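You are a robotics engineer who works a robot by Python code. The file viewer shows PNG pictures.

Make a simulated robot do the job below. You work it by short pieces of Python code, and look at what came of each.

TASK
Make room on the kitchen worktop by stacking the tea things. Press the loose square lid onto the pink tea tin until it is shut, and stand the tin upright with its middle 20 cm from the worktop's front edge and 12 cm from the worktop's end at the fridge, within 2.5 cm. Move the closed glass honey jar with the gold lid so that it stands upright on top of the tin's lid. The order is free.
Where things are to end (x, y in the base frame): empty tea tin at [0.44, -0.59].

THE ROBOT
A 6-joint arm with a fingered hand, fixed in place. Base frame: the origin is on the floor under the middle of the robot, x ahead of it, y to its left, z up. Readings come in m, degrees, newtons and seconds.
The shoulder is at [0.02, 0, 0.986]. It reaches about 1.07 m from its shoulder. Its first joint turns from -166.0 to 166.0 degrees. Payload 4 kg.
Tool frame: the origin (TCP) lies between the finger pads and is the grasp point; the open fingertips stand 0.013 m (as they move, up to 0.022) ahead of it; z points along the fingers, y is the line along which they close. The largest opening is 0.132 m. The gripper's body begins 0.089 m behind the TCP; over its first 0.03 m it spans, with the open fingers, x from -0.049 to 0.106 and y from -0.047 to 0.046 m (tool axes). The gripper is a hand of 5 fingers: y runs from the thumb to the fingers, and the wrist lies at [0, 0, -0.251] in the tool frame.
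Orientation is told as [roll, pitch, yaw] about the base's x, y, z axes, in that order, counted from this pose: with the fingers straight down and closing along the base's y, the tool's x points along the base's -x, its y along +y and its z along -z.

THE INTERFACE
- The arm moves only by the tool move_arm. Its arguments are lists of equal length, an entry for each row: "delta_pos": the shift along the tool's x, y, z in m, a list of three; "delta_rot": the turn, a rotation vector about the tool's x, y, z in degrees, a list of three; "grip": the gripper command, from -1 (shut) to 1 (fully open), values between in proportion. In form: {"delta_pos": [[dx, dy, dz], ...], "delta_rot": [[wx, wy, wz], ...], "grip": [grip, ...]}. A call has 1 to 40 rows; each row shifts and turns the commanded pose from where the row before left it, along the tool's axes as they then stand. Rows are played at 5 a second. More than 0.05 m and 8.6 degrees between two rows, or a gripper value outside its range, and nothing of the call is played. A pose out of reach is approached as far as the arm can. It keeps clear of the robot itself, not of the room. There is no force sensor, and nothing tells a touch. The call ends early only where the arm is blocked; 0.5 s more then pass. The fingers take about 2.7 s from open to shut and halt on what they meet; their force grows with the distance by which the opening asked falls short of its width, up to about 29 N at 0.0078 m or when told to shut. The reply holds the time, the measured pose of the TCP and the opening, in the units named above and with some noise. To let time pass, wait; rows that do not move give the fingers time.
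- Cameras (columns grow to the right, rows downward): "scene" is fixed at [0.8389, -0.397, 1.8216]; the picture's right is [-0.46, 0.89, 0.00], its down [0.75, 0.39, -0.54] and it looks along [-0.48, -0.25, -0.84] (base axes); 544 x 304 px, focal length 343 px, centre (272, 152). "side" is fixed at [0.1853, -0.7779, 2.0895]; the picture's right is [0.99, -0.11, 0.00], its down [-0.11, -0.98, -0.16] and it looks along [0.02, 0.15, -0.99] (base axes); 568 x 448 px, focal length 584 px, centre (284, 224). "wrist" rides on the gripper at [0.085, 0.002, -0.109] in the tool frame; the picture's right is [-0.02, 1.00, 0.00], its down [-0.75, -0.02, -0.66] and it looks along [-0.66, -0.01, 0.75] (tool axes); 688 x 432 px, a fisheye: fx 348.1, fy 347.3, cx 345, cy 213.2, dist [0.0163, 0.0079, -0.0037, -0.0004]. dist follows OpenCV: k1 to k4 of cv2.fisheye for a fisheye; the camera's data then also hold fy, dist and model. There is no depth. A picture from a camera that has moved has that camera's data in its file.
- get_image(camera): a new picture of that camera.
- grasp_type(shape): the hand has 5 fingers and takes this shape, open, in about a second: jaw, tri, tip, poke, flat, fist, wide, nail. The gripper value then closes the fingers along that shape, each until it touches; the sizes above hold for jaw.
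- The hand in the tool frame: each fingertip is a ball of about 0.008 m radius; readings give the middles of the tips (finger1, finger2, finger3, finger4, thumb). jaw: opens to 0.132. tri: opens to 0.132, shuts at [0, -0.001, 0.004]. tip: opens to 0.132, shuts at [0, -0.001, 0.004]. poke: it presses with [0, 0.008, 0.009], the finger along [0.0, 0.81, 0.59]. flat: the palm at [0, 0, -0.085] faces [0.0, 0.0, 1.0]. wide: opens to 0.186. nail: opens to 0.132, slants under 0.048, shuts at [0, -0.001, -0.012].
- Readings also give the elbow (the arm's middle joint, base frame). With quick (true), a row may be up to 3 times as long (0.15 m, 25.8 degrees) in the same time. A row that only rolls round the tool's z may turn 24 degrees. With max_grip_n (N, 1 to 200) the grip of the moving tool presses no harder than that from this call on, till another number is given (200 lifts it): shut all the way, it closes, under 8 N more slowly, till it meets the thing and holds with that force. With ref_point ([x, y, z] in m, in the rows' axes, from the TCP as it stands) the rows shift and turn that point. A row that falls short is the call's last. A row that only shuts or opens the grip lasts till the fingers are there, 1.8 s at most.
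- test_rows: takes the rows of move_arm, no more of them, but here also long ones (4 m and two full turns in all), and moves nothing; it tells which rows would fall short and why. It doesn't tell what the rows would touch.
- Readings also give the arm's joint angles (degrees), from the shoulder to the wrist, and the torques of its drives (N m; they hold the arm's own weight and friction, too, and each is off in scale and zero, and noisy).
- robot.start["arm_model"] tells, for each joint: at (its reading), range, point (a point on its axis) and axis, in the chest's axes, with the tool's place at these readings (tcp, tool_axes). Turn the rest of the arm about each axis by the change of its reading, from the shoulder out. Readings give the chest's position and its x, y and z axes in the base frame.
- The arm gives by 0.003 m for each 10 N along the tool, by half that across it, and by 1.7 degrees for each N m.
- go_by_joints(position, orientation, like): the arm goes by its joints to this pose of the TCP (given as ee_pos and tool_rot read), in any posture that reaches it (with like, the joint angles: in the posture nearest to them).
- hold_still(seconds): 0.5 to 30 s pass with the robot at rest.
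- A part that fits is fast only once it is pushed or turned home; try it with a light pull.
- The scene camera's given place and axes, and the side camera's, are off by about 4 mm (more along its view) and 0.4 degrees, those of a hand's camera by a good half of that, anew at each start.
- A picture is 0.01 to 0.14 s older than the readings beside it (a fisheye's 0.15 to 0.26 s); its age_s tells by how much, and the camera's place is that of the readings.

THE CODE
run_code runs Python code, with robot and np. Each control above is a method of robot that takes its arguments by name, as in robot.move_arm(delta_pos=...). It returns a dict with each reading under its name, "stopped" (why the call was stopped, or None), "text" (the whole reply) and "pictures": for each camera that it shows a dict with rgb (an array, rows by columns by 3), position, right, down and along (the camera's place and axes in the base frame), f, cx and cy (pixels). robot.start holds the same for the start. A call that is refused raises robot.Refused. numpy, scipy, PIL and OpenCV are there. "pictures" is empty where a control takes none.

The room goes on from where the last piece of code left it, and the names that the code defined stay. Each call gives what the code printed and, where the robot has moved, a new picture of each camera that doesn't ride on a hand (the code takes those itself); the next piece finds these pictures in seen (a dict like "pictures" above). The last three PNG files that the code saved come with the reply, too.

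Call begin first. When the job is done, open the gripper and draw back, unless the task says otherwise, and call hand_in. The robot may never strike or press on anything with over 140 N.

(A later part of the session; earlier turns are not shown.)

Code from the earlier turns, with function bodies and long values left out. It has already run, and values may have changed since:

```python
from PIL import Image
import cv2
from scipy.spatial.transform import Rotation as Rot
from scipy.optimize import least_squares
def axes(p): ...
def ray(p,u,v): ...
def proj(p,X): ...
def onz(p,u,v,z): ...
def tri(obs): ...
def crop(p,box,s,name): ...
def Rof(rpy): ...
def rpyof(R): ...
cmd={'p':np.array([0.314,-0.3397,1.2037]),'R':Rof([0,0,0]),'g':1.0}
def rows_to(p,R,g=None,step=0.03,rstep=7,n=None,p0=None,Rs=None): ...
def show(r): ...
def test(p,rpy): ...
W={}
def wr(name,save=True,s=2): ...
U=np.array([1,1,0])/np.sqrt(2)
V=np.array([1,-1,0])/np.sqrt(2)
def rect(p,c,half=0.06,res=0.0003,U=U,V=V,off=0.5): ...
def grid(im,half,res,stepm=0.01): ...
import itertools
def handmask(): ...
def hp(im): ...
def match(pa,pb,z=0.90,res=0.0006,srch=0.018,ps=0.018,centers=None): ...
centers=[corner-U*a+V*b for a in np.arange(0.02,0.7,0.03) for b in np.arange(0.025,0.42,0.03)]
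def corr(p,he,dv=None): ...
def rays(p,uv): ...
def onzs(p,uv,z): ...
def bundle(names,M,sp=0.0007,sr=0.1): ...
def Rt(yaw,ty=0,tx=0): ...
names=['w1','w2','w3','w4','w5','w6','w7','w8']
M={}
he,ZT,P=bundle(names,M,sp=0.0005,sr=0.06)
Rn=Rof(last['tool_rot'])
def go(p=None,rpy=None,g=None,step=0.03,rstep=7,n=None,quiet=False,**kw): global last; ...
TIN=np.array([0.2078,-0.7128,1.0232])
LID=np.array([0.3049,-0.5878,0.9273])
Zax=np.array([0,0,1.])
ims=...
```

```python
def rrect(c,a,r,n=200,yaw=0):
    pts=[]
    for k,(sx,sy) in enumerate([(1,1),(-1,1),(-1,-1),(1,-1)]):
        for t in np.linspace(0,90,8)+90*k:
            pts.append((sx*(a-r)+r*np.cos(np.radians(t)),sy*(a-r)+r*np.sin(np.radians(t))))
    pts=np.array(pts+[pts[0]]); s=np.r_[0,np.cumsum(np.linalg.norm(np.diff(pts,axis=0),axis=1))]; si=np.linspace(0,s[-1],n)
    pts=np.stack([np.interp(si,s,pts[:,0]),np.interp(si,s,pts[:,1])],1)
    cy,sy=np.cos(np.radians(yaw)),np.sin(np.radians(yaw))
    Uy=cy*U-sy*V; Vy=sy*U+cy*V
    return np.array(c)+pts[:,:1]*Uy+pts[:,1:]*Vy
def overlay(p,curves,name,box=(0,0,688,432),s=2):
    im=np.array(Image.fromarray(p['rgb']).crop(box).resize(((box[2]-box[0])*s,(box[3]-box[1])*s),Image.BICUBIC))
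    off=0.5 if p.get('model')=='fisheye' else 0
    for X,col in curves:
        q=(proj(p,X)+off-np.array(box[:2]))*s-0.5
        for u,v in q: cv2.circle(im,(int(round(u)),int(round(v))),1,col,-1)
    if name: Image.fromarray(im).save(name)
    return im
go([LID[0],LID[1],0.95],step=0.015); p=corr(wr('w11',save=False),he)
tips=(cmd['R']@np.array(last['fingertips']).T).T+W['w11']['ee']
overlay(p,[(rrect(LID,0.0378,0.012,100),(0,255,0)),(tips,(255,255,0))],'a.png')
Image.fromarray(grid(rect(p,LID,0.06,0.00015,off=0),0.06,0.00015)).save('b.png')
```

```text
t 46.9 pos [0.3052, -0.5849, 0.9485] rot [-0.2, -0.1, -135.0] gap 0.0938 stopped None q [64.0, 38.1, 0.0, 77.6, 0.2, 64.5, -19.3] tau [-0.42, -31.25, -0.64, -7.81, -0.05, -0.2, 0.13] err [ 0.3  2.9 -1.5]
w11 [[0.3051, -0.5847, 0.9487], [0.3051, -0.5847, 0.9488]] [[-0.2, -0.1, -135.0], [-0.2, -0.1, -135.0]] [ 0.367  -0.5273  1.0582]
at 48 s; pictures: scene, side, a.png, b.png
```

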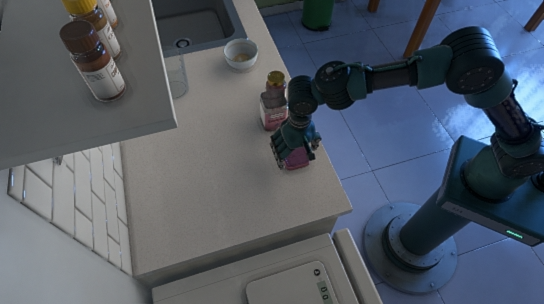

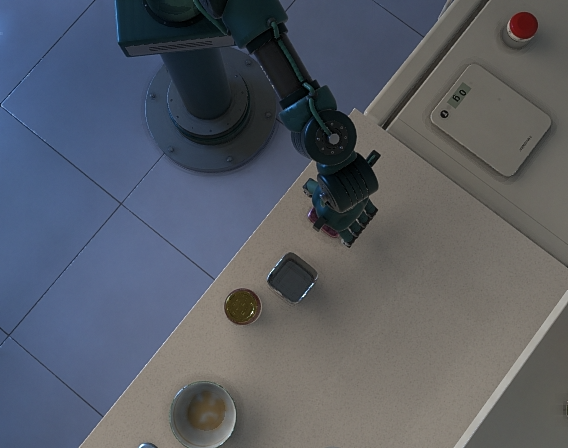

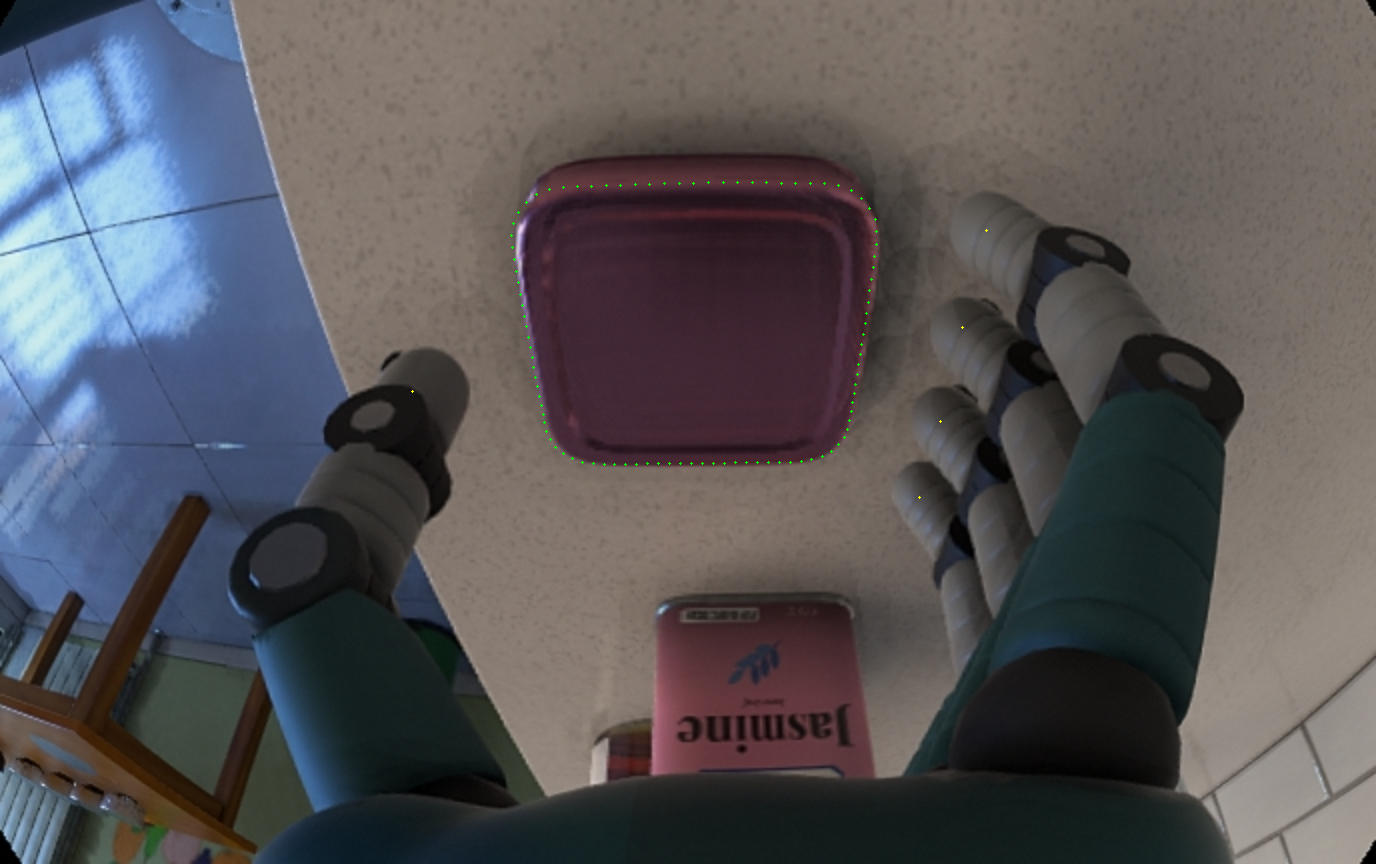

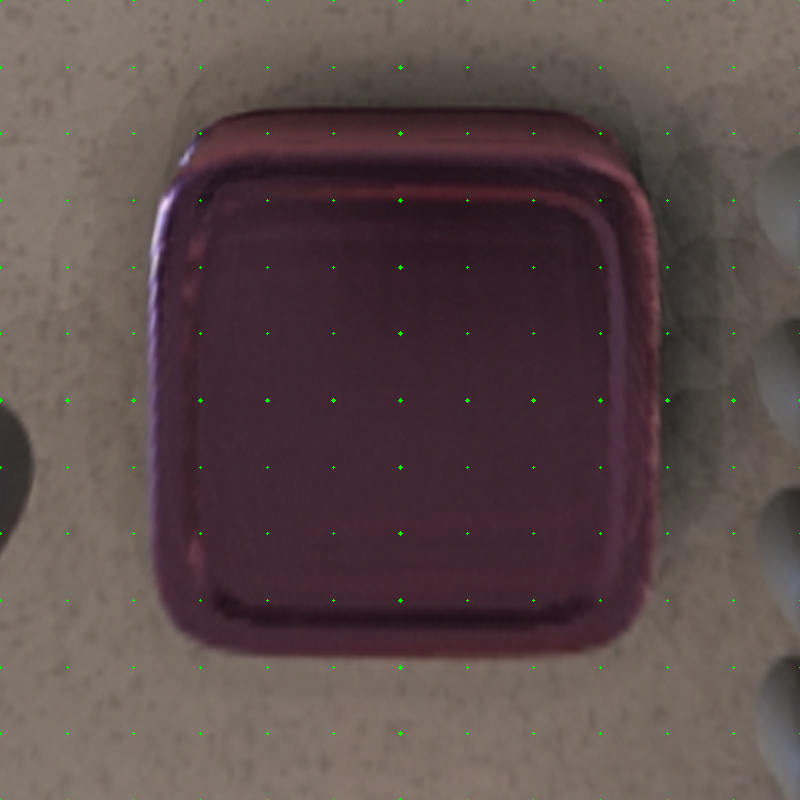

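```python
OFF=np.array([0.0005,0.002,-0.0009])
go(np.array([LID[0],LID[1],0.935])-OFF,step=0.008)
go(np.array([LID[0],LID[1],0.9252])-OFF,step=0.004)
p=corr(wr('w12',save=False),he)
overlay(p,[(rrect(LID,0.0378,0.012,100),(0,255,0))],'a.png')
go(g=0.25,max_grip_n=6); go(g=-1,max_grip_n=6); r=robot.hold_still(seconds=0.5); print(r['finger_gap'],r['fingertips'])
go(g=-1,max_grip_n=16); r=robot.hold_still(seconds=0.5); print(r['finger_gap'],r['fingertips'])
p=corr(wr('w13',save=False),he)
overlay(p,[(rrect(LID,0.0378,0.012,100),(0,255,0))],'b.png');
```

```text
t 48.8 pos [0.3046, -0.5884, 0.9358] rot [-0.2, -0.1, -135.0] gap 0.0938 stopped None q [64.1, 39.0, 0.0, 78.0, 0.2, 63.2, -19.4] tau [-0.15, -31.19, -0.61, -7.72, -0.12, -0.2, 0.19] err [ 0.2  1.4 -0.1]
t 49.7 pos [0.3052, -0.5878, 0.9254] rot [-0.3, -0.1, -135.0] gap 0.0938 stopped None q [64.0, 39.6, 0.0, 78.6, 0.2, 62.1, -19.4] tau [-0.66, -31.1, -0.68, -7.71, -0.13, -0.19, 0.23] err [ 0.8  2.  -0.7]
w12 [[0.3054, -0.5878, 0.9255], [0.3054, -0.5878, 0.9256]] [[-0.2, -0.1, -135.0], [-0.2, -0.1, -135.0]] [ 0.3685 -0.5292  1.0347]
t 52.2 pos [0.3054, -0.5878, 0.9256] rot [-0.2, -0.1, -135.0] gap 0.084 stopped None q [64.0, 39.6, 0.0, 78.6, 0.2, 62.1, -19.4] tau [-0.11, -31.06, -0.7, -7.98, -0.12, -0.14, 0.18] err [ 1.   2.  -0.5]
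t 53.1 pos [0.3054, -0.5878, 0.9257] rot [-0.2, -0.1, -135.0] gap 0.0755 stopped None q [64.0, 39.6, 0.0, 78.5, 0.2, 62.1, -19.4] tau [-0.04, -30.73, -0.56, -8.07, -0.07, -0.05, 0.15] err [ 1.   2.  -0.4]
0.0746 [[0.0352, 0.0418, 0.0053], [0.0124, 0.0458, 0.0052], [-0.0118, 0.0464, 0.0046], [-0.0356, 0.0422, 0.0044], [0.0001, -0.0488, 0.0026]]
t 54.3 pos [0.3054, -0.5878, 0.9255] rot [-0.2, -0.1, -135.0] gap 0.073 stopped None q [64.0, 39.6, 0.0, 78.6, 0.2, 62.1, -19.4] tau [-0.17, -31.3, -0.67, -8.05, -0.11, -0.11, 0.18] err [ 1.   2.  -0.6]
0.0729 [[0.0349, 0.0414, 0.0051], [0.012, 0.045, 0.0051], [-0.0115, 0.0454, 0.0054], [-0.0348, 0.041, 0.0059], [0.0001, -0.0488, 0.0026]]
w13 [[0.3054, -0.5878, 0.9255], [0.3054, -0.5878, 0.9255]] [[-0.2, -0.1, -135.0], [-0.2, -0.1, -135.0]] [ 0.3685 -0.5292  1.0347]
at 56 s; pictures: scene, side, a.png, b.png
```

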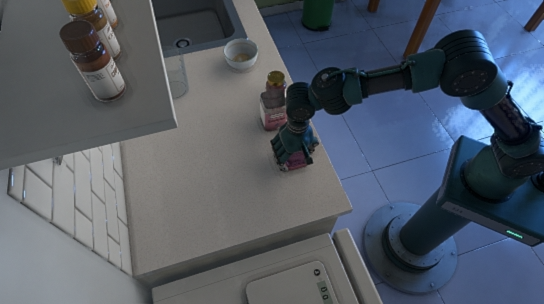

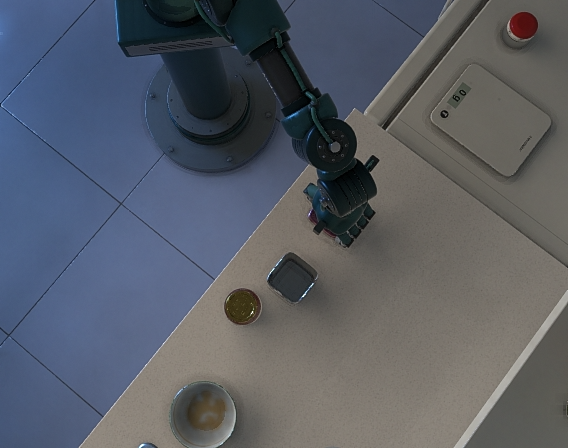

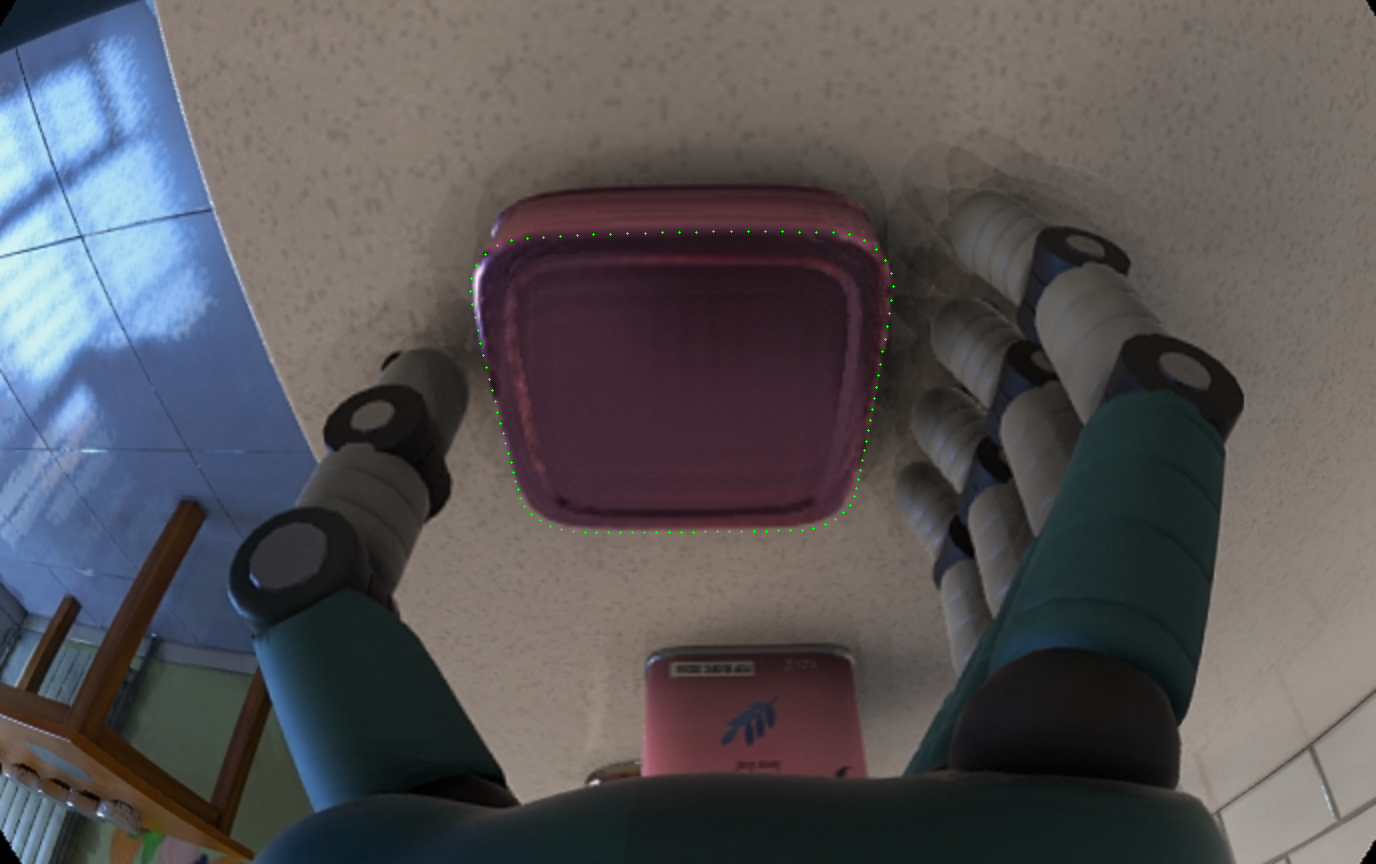

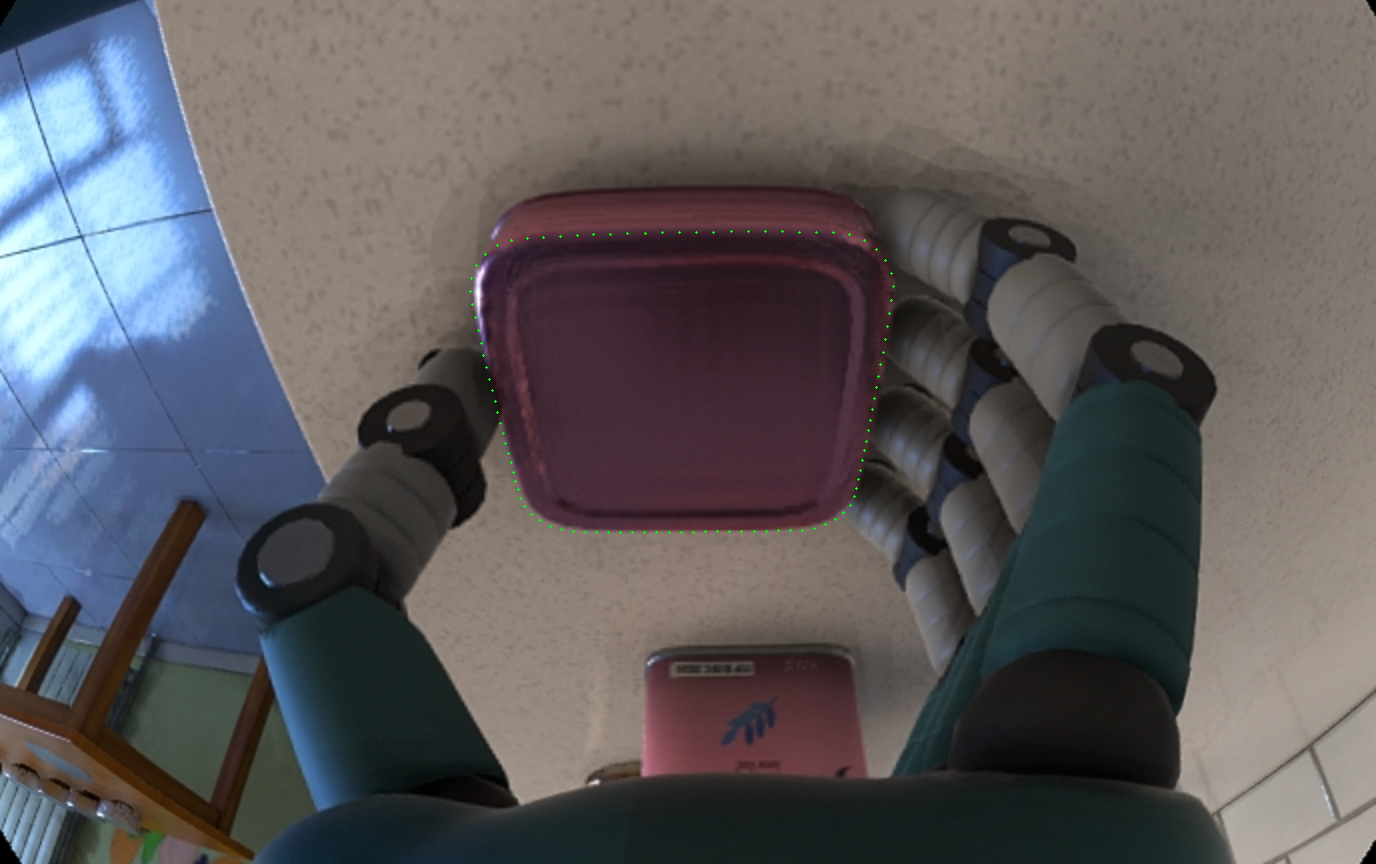

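```python
go(cmd['p']+[0,0,0.02],step=0.007,quiet=True)
go([cmd['p'][0],cmd['p'][1],1.065],step=0.025)
p=corr(wr('w14'),he)
go(np.array([TIN[0],TIN[1],1.065])+U*0.05-OFF,step=0.02)
p=corr(wr('w15',save=False),he)
overlay(p,[(rrect(TIN,0.0365,0.011,100),(0,255,0))],'b.png');
```

```text
t 58.4 pos [0.3054, -0.5889, 1.0664] rot [-0.2, -0.1, -135.0] gap 0.0729 stopped None q [64.0, 35.4, 0.0, 63.6, 0.7, 81.2, -19.7] tau [-0.21, -29.79, -0.63, -8.74, -0.02, -0.04, 0.12] err [1.  0.9 1.4]
w14 [[0.3054, -0.5889, 1.0661], [0.3054, -0.5889, 1.066]] [[-0.2, -0.1, -135.0], [-0.2, -0.1, -135.0]] [ 0.3684 -0.5301  1.1746]
t 60.9 pos [0.2446, -0.677, 1.0626] rot [-0.2, 0.1, -134.8] gap 0.0729 stopped None q [71.5, 46.7, 0.0, 42.5, 0.9, 91.1, -27.6] tau [-0.07, -34.19, -0.7, -8.32, -0.14, -0.17, 0.17] err [ 1.9  2.4 -3.3]
w15 [[0.2445, -0.6769, 1.0627], [0.2446, -0.6769, 1.0628]] [[-0.2, 0.1, -134.9], [-0.2, 0.1, -134.9]] [ 0.3066 -0.6184  1.1726]
at 62 s; pictures: scene, side, w14.png, b.png
```

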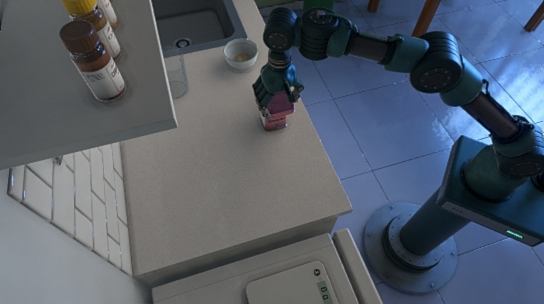

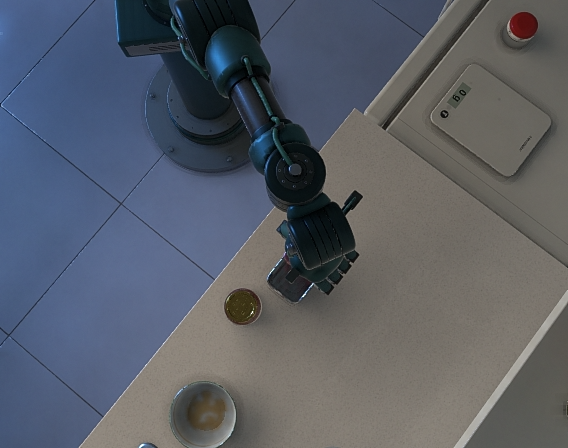

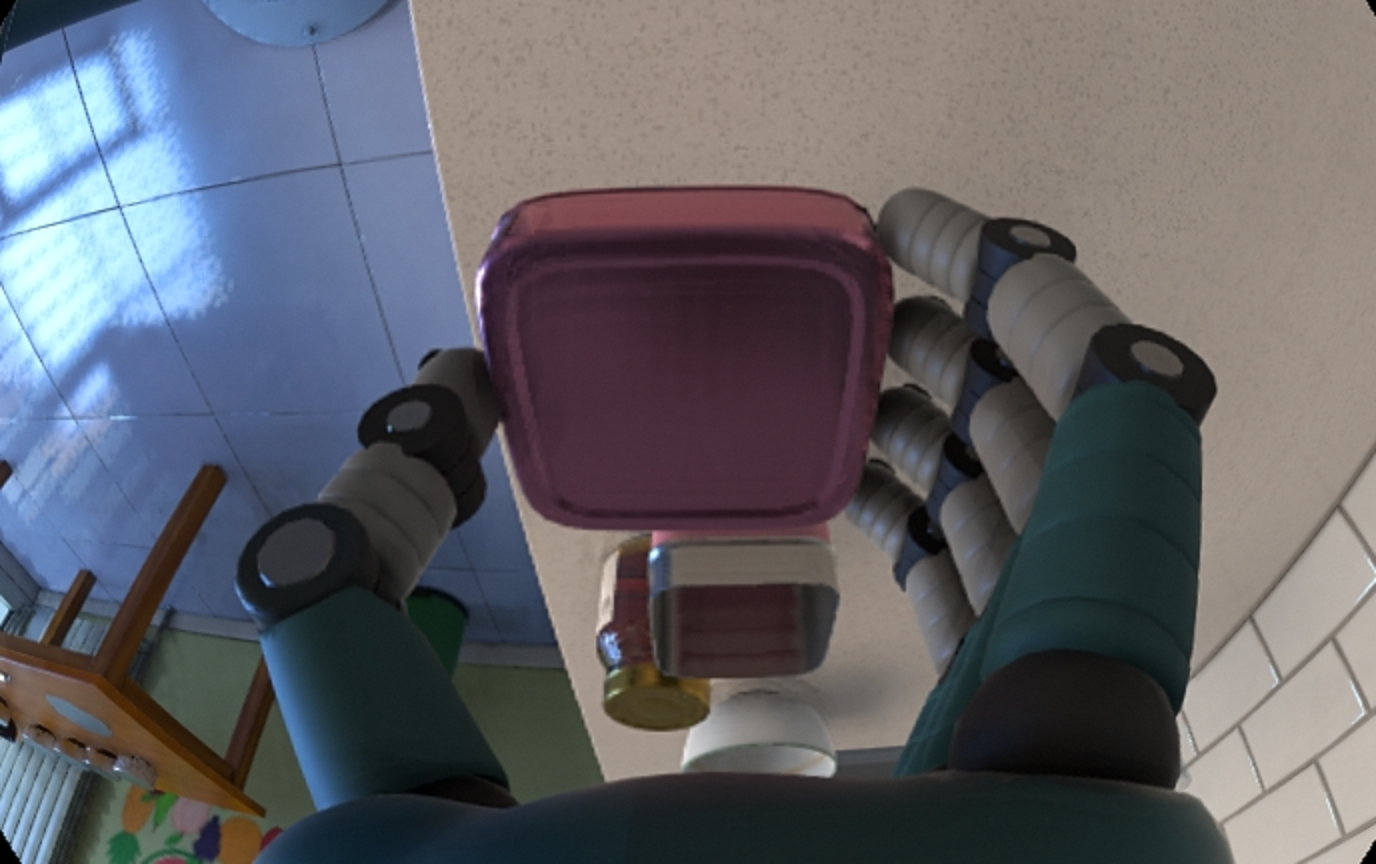

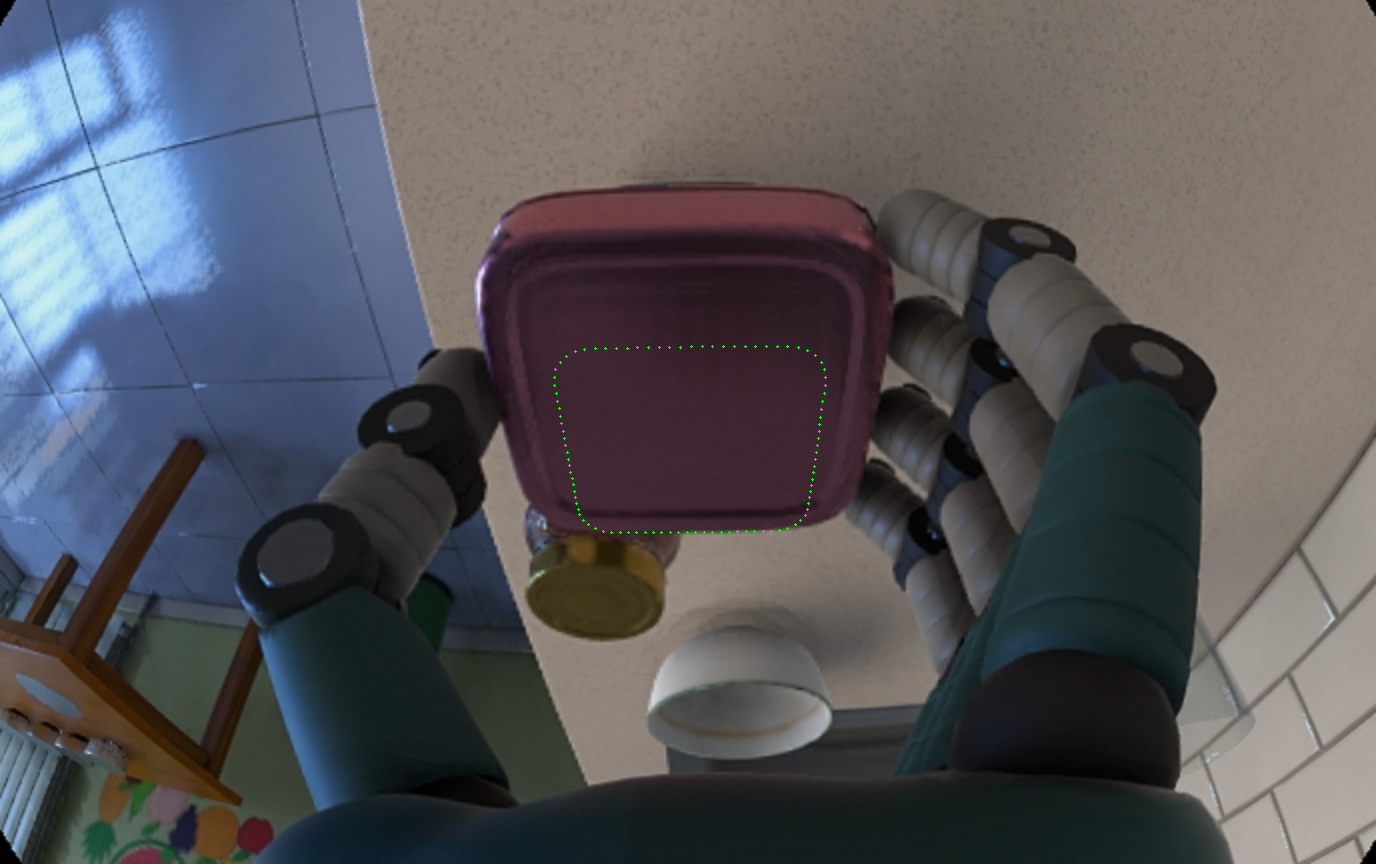

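```python
def localize(p,refs=('w1','w2','w3','w4','w5','w6'),verbose=True,cs=None):
    q=corr(p,he); A=[];B=[]
    for k in refs:
        for qa,qb,mx,d in match(P[k],q,z=ZT,srch=0.005,centers=centers if cs is None else cs):
            A.append(onz(P[k],qa[0],qa[1],ZT));B.append(qb)
    if len(A)<6:
        print('few matches',len(A)); return q
    A=np.array(A);B=np.array(B)
    def f(dv):
        r=((onzs(corr(p,he,dv),B,ZT)-A)[:,:2]/0.0002).ravel(); r=np.sign(r)*np.sqrt(np.log1p(r**2/4)*4)
        return np.r_[r,dv[:3]/0.0008,dv[3:]/np.radians(0.08)]
    s=least_squares(f,np.zeros(6),x_scale=0.001)
    if verbose: print('loc n',len(A),'d mm',s.x[:3]*1000,'deg',np.degrees(s.x[3:]),'med',np.median(np.abs(s.fun))*0.2)
    return corr(p,he,s.x)
for k in ['w11','w12','w13','w14','w15']: P[k]=localize(W[k])
ims=[grid(rect(P[k],LID,0.05,0.000125,off=0),0.05,0.000125) for k in ['w12','w13']]
Image.fromarray(np.hstack(ims)).save('a.png')
go(np.array([TIN[0],TIN[1],1.055])-OFF,step=0.015)
P['w16']=localize(wr('w16',save=False))
overlay(P['w16'],[(rrect(TIN,0.0365,0.011,100),(0,255,0))],'b.png');
```

```text
loc n 81 d mm [-0.2522  0.2043 -0.3767] deg [-0.0437 -0.0391  0.0553] med 0.06679363731308881
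loc n 61 d mm [-0.7575 -1.0799  0.4407] deg [-0.0482 -0.0075  0.0696] med 0.08010335398806923
loc n 51 d mm [-0.7751 -1.0443  0.3446] deg [-0.0307 -0.0166  0.0573] med 0.06692882108743047
loc n 53 d mm [-0.1511 -0.4696  0.0735] deg [ 0.0886  0.0018 -0.0349] med 0.05170895813924379
loc n 91 d mm [ 0.1002 -0.8058 -0.1086] deg [ 0.0457 -0.0252  0.0506] med 0.06038275349816971
t 63.1 pos [0.2105, -0.7129, 1.0548] rot [-0.2, 0.0, -134.8] gap 0.0729 stopped None q [75.1, 53.5, 0.0, 29.6, -0.8, 97.1, -29.5] tau [0.24, -35.93, -0.64, -8.14, -0.08, -0.04, 0.16] err [ 3.2  1.9 -1.1]
w16 [[0.2104, -0.7128, 1.0548], [0.2104, -0.7127, 1.0548]] [[-0.2, 0.0, -134.9], [-0.2, 0.0, -134.9]] [ 0.2718 -0.6555  1.1645]
loc n 48 d mm [0.6138 0.5071 0.5128] deg [-0.0014  0.0231  0.0103] med 0.0436621840482258
at 64 s; pictures: scene, side, a.png, b.png
```

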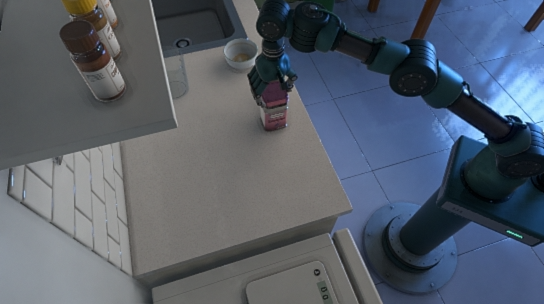

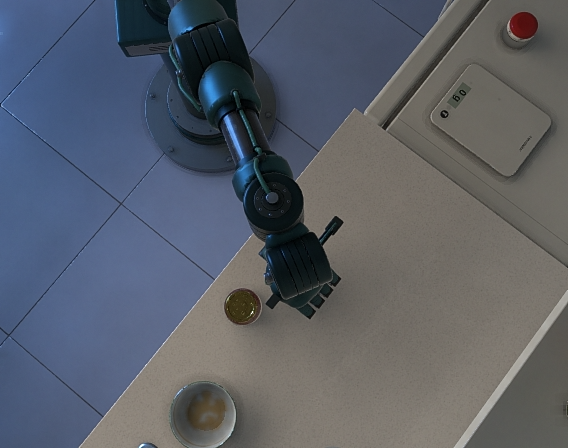

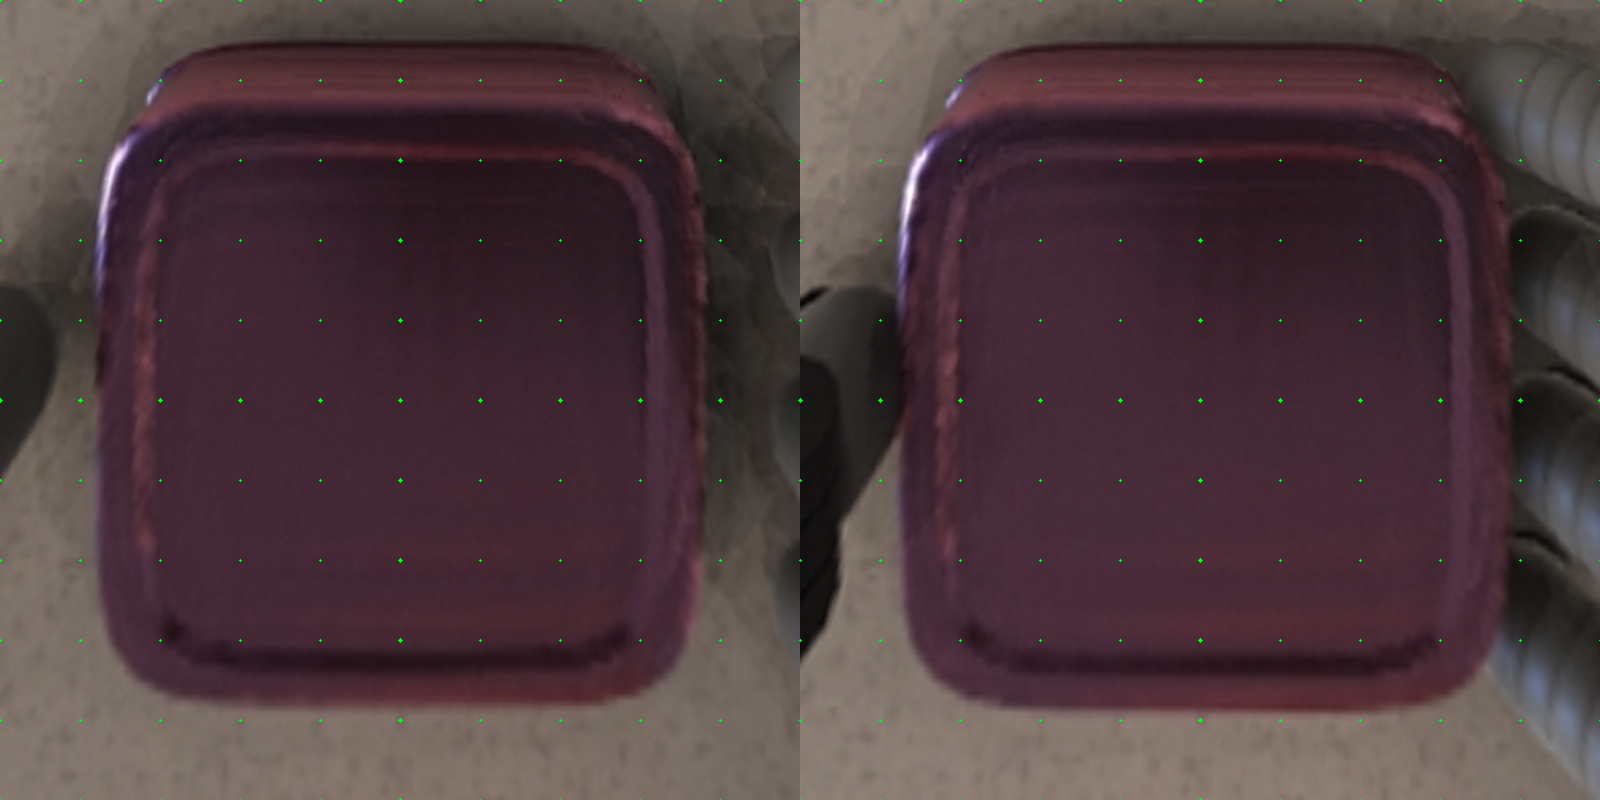

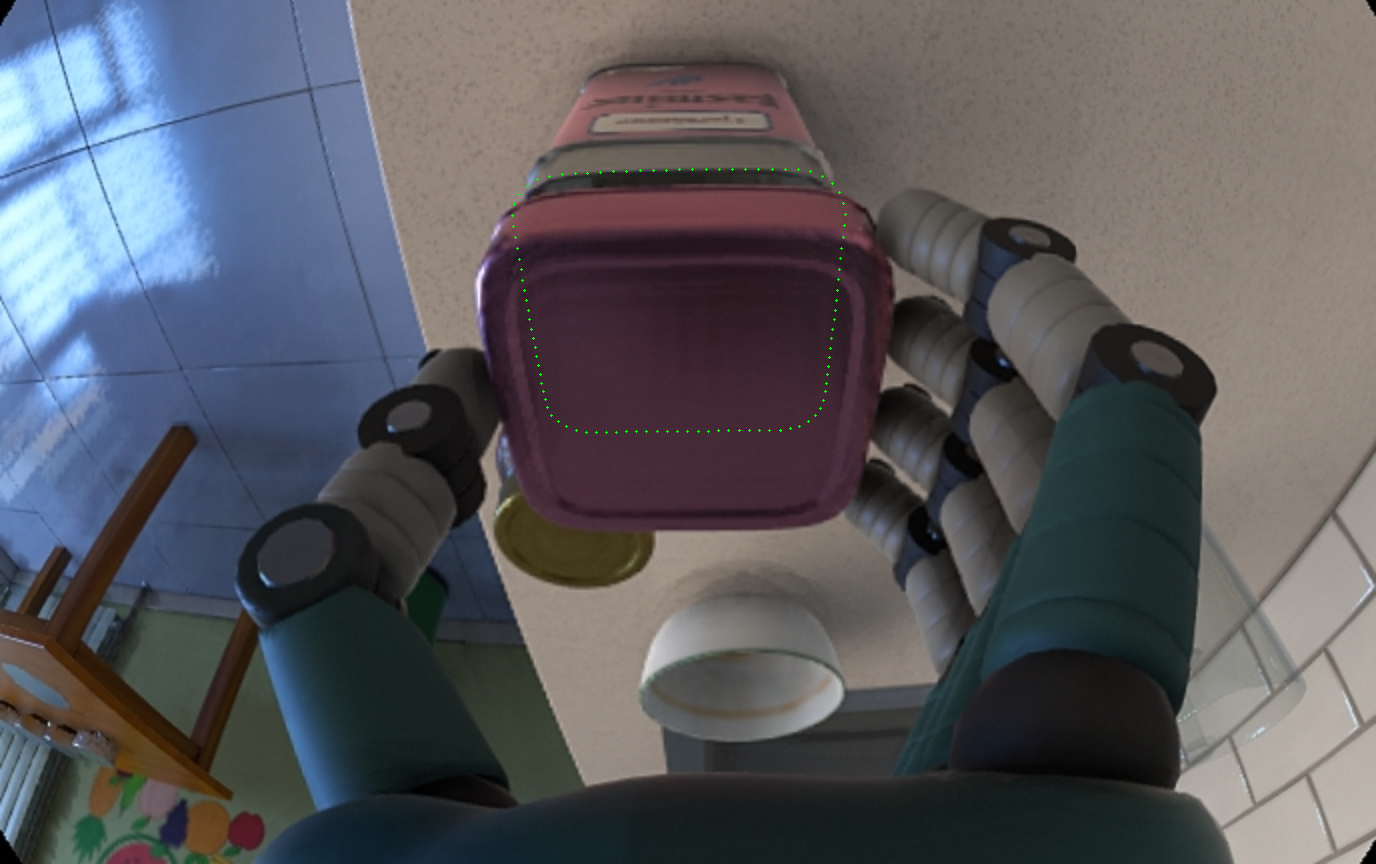

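```python
LIDh=LID+0.0005*V-0.0003*U
Lc=axes(P['w13'])@(LIDh-P['w13']['position']); Lax=axes(P['w13'])@np.stack([U,V,Zax],1)
def lidpose(p):
    X=p['position']+axes(p).T@Lc; A=np.stack([U,V,Zax],0)@axes(p).T@Lax
    d=X-TIN
    print('lid top rel rim: U %.2f V %.2f Z %.2f mm'%(d@U*1000,d@V*1000,d[2]*1000),'bottom above rim %.2f'%((d[2]-0.0173)*1000),'rot',np.degrees(Rot.from_matrix(A).as_rotvec()))
    return d
d=lidpose(P['w16'])
go(cmd['p']-d*[1,1,0]+[0,0,0.0173+0.005-d[2]],step=0.004)
P['w17']=localize(wr('w17',save=False)); d=lidpose(P['w17'])
overlay(P['w17'],[(rrect(TIN,0.0365,0.011,100),(0,255,0))],'b.png',box=(200,10,490,280),s=4);
crop(robot.get_image(camera='scene')['pictures']['scene'],(235,50,315,140),10,'a.png');
```

```text
lid top rel rim: U 1.15 V 1.55 Z 34.06 mm bottom above rim 16.76 rot [ 0.0198 -0.0019  0.0474]
t 65.2 pos [0.2087, -0.714, 1.0423] rot [-0.3, 0.0, -134.9] gap 0.0729 stopped None q [75.4, 52.5, 0.0, 33.7, -1.9, 94.1, -28.6] tau [-0.3, -35.8, -0.66, -8.44, -0.15, -0.19, 0.19] err [ 3.3  0.5 -1.8]
w17 [[0.2088, -0.7141, 1.0425], [0.2088, -0.7141, 1.0425]] [[-0.2, 0.0, -134.9], [-0.2, 0.0, -134.9]] [ 0.271  -0.6561  1.1518]
loc n 56 d mm [-0.4872  0.9604  1.4326] deg [-0.0279 -0.0519  0.069 ] med 0.050519811701131394
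lid top rel rim: U -0.22 V 0.35 Z 22.22 mm bottom above rim 4.92 rot [ 0.0287 -0.0427  0.0323]
at 66 s; pictures: scene, side, b.png, a.png
```

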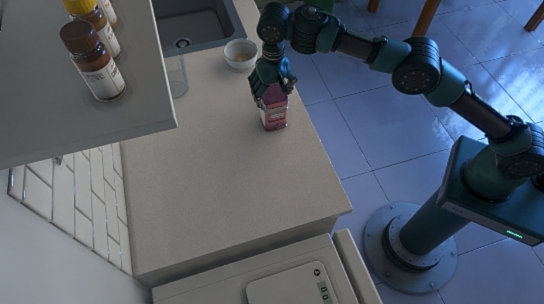

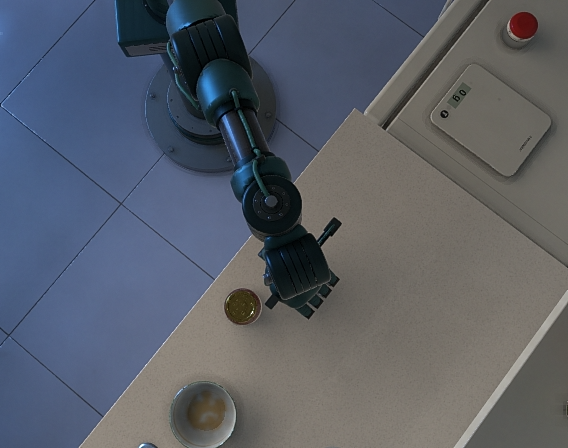

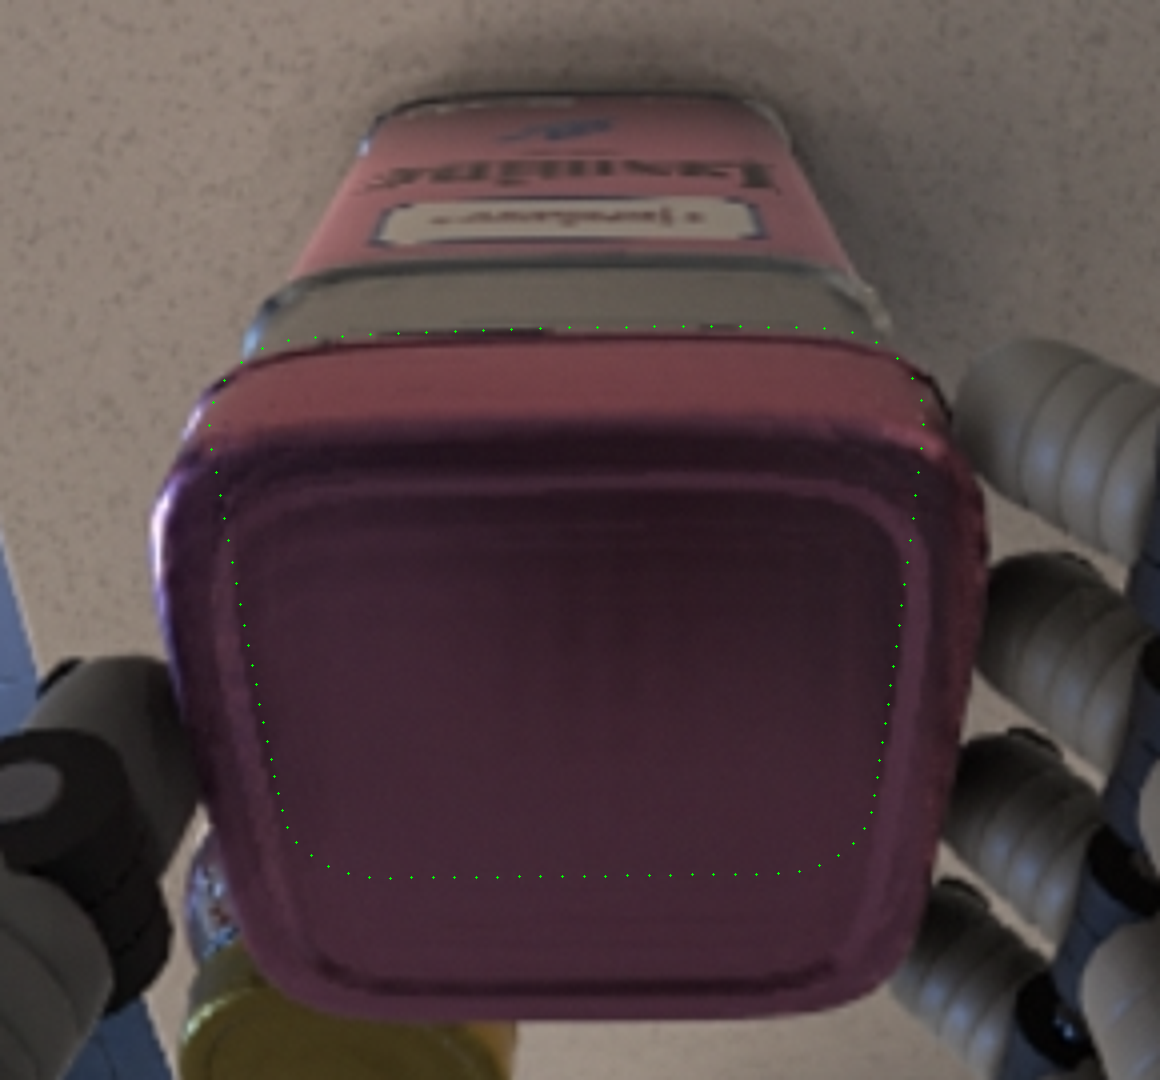

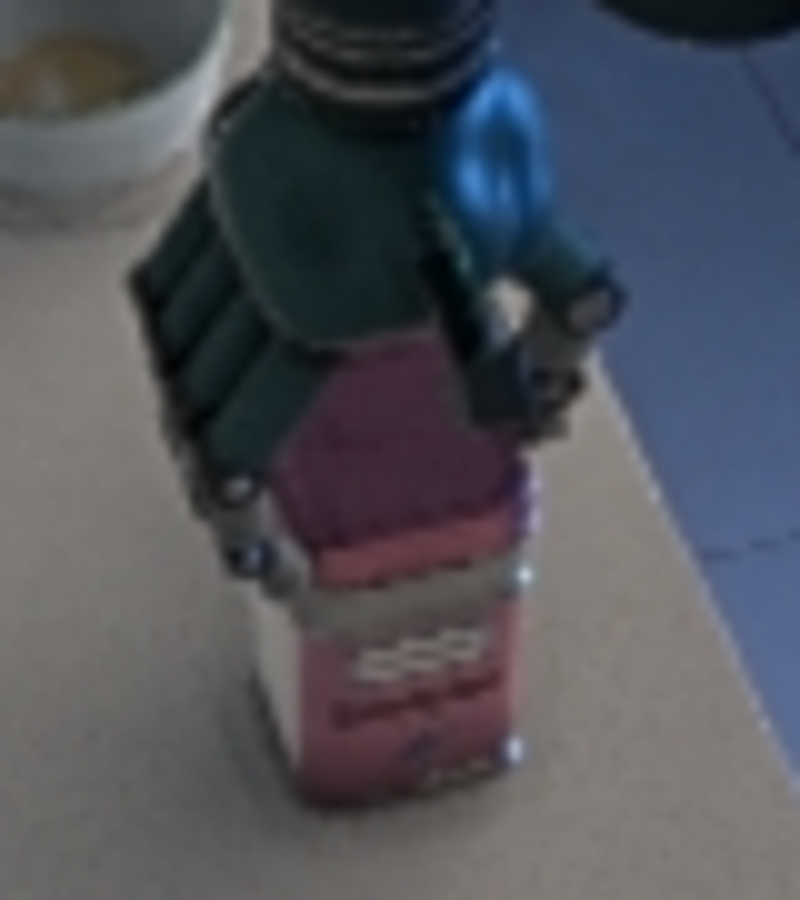

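```python
go(cmd['p']-d*[1,1,0]+[0,0,-0.003],step=0.002)
P['w18']=localize(wr('w18',save=False)); d=lidpose(P['w18'])
ims=[overlay(P['w18'],[],None,box=(200,10,490,280),s=2)]
for i in range(3):
    go(cmd['p']+[0,0,-0.003],step=0.0015)
    k='w19_%d'%i; P[k]=localize(wr(k,save=False)); d=lidpose(P[k]); print(W[k]['reads'][-1]['joint torques'],W[k]['reads'][-1]['fingertips'])
    ims.append(overlay(P[k],[],None,box=(200,10,490,280),s=2))
Image.fromarray(np.vstack([np.hstack(ims[:2]),np.hstack(ims[2:])])).save('a.png')
```

```text
t 66.8 pos [0.2076, -0.7127, 1.0426] rot [-0.2, 0.0, -134.9] gap 0.0729 stopped None q [75.5, 52.1, 0.0, 34.7, -2.3, 93.3, -28.3] tau [-0.8, -35.73, -0.64, -8.18, -0.1, -0.22, 0.18] err [2.3 1.4 1.5]
w18 [[0.2079, -0.7125, 1.0426], [0.2078, -0.7125, 1.0426]] [[-0.2, 0.0, -134.9], [-0.2, 0.0, -134.9]] [ 0.2697 -0.6549  1.1527]
loc n 56 d mm [-0.2563  0.1744 -1.6611] deg [0.0655 0.0019 0.0056] med 0.06128749794719295
lid top rel rim: U -0.76 V -0.73 Z 20.09 mm bottom above rim 2.79 rot [0.0212 0.0001 0.0419]
t 68.5 pos [0.2069, -0.7127, 1.0373] rot [-0.3, 0.0, -134.8] gap 0.0729 stopped None q [75.6, 51.9, 0.0, 35.7, -3.1, 92.6, -27.7] tau [-0.11, -36.21, -0.53, -8.29, 0.0, -0.2, 0.13] err [ 1.6  1.4 -0.8]
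w19_0 [[0.207, -0.7127, 1.0374], [0.207, -0.7127, 1.0374]] [[-0.2, 0.0, -134.9], [-0.2, 0.0, -134.9]] [ 0.2694 -0.6539  1.1481]
loc n 53 d mm [ 0.1573 -0.6958 -0.9815] deg [ 0.0675 -0.0149  0.0943] med 0.051113110430805936
lid top rel rim: U -0.64 V -0.75 Z 16.21 mm bottom above rim -1.09 rot [0.015  0.024  0.0415]
[-0.14, -35.46, -0.63, -8.48, -0.1, -0.12, 0.16] [[0.0349, 0.0414, 0.0051], [0.012, 0.045, 0.0051], [-0.0115, 0.0454, 0.0054], [-0.0348, 0.041, 0.0059], [0.0001, -0.0488, 0.0026]]
t 70.2 pos [0.206, -0.7131, 1.0357] rot [-0.2, 0.0, -134.9] gap 0.0729 stopped None q [75.7, 51.8, 0.0, 36.4, -3.8, 92.0, -27.0] tau [-0.45, -36.04, -0.67, -8.12, -0.02, -0.17, 0.13] err [0.7 1.  0.6]
w19_1 [[0.206, -0.713, 1.0358], [0.206, -0.713, 1.0358]] [[-0.2, 0.0, -134.9], [-0.2, 0.0, -134.9]] [ 0.2703 -0.6549  1.1442]
loc n 57 d mm [-0.7448  0.3449  0.1779] deg [-0.0181  0.0229  0.0497] med 0.048799812597069184
lid top rel rim: U -0.59 V -0.72 Z 13.45 mm bottom above rim -3.85 rot [0.0381 0.0104 0.0307]
[-0.13, -35.62, -0.71, -8.5, -0.1, -0.12, 0.16] [[0.0349, 0.0414, 0.0051], [0.012, 0.045, 0.0051], [-0.0115, 0.0454, 0.0054], [-0.0348, 0.041, 0.0059], [0.0001, -0.0488, 0.0026]]
t 72.0 pos [0.2071, -0.7125, 1.0311] rot [-0.2, 0.0, -134.8] gap 0.0729 stopped None q [75.8, 51.6, 0.0, 37.4, -5.2, 91.2, -25.8] tau [-0.01, -35.89, -0.75, -8.58, -0.04, -0.21, 0.18] err [ 1.8  1.6 -1. ]
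w19_2 [[0.2071, -0.7125, 1.0312], [0.2071, -0.7125, 1.0312]] [[-0.2, 0.0, -134.8], [-0.2, 0.0, -134.9]] [ 0.2697 -0.6544  1.1404]
loc n 56 d mm [-0.4113  0.1564  0.3068] deg [ 0.0598 -0.0933 -0.0289] med 0.043248627959757514
lid top rel rim: U -0.47 V -1.13 Z 9.71 mm bottom above rim -7.59 rot [ 0.0373 -0.0318  0.0327]
[-0.21, -35.44, -0.65, -8.48, -0.11, -0.13, 0.16] [[0.0349, 0.0414, 0.0051], [0.012, 0.045, 0.0051], [-0.0115, 0.0454, 0.0054], [-0.0348, 0.041, 0.0059], [0.0001, -0.0488, 0.0026]]
at 73 s; pictures: scene, side, a.png
```

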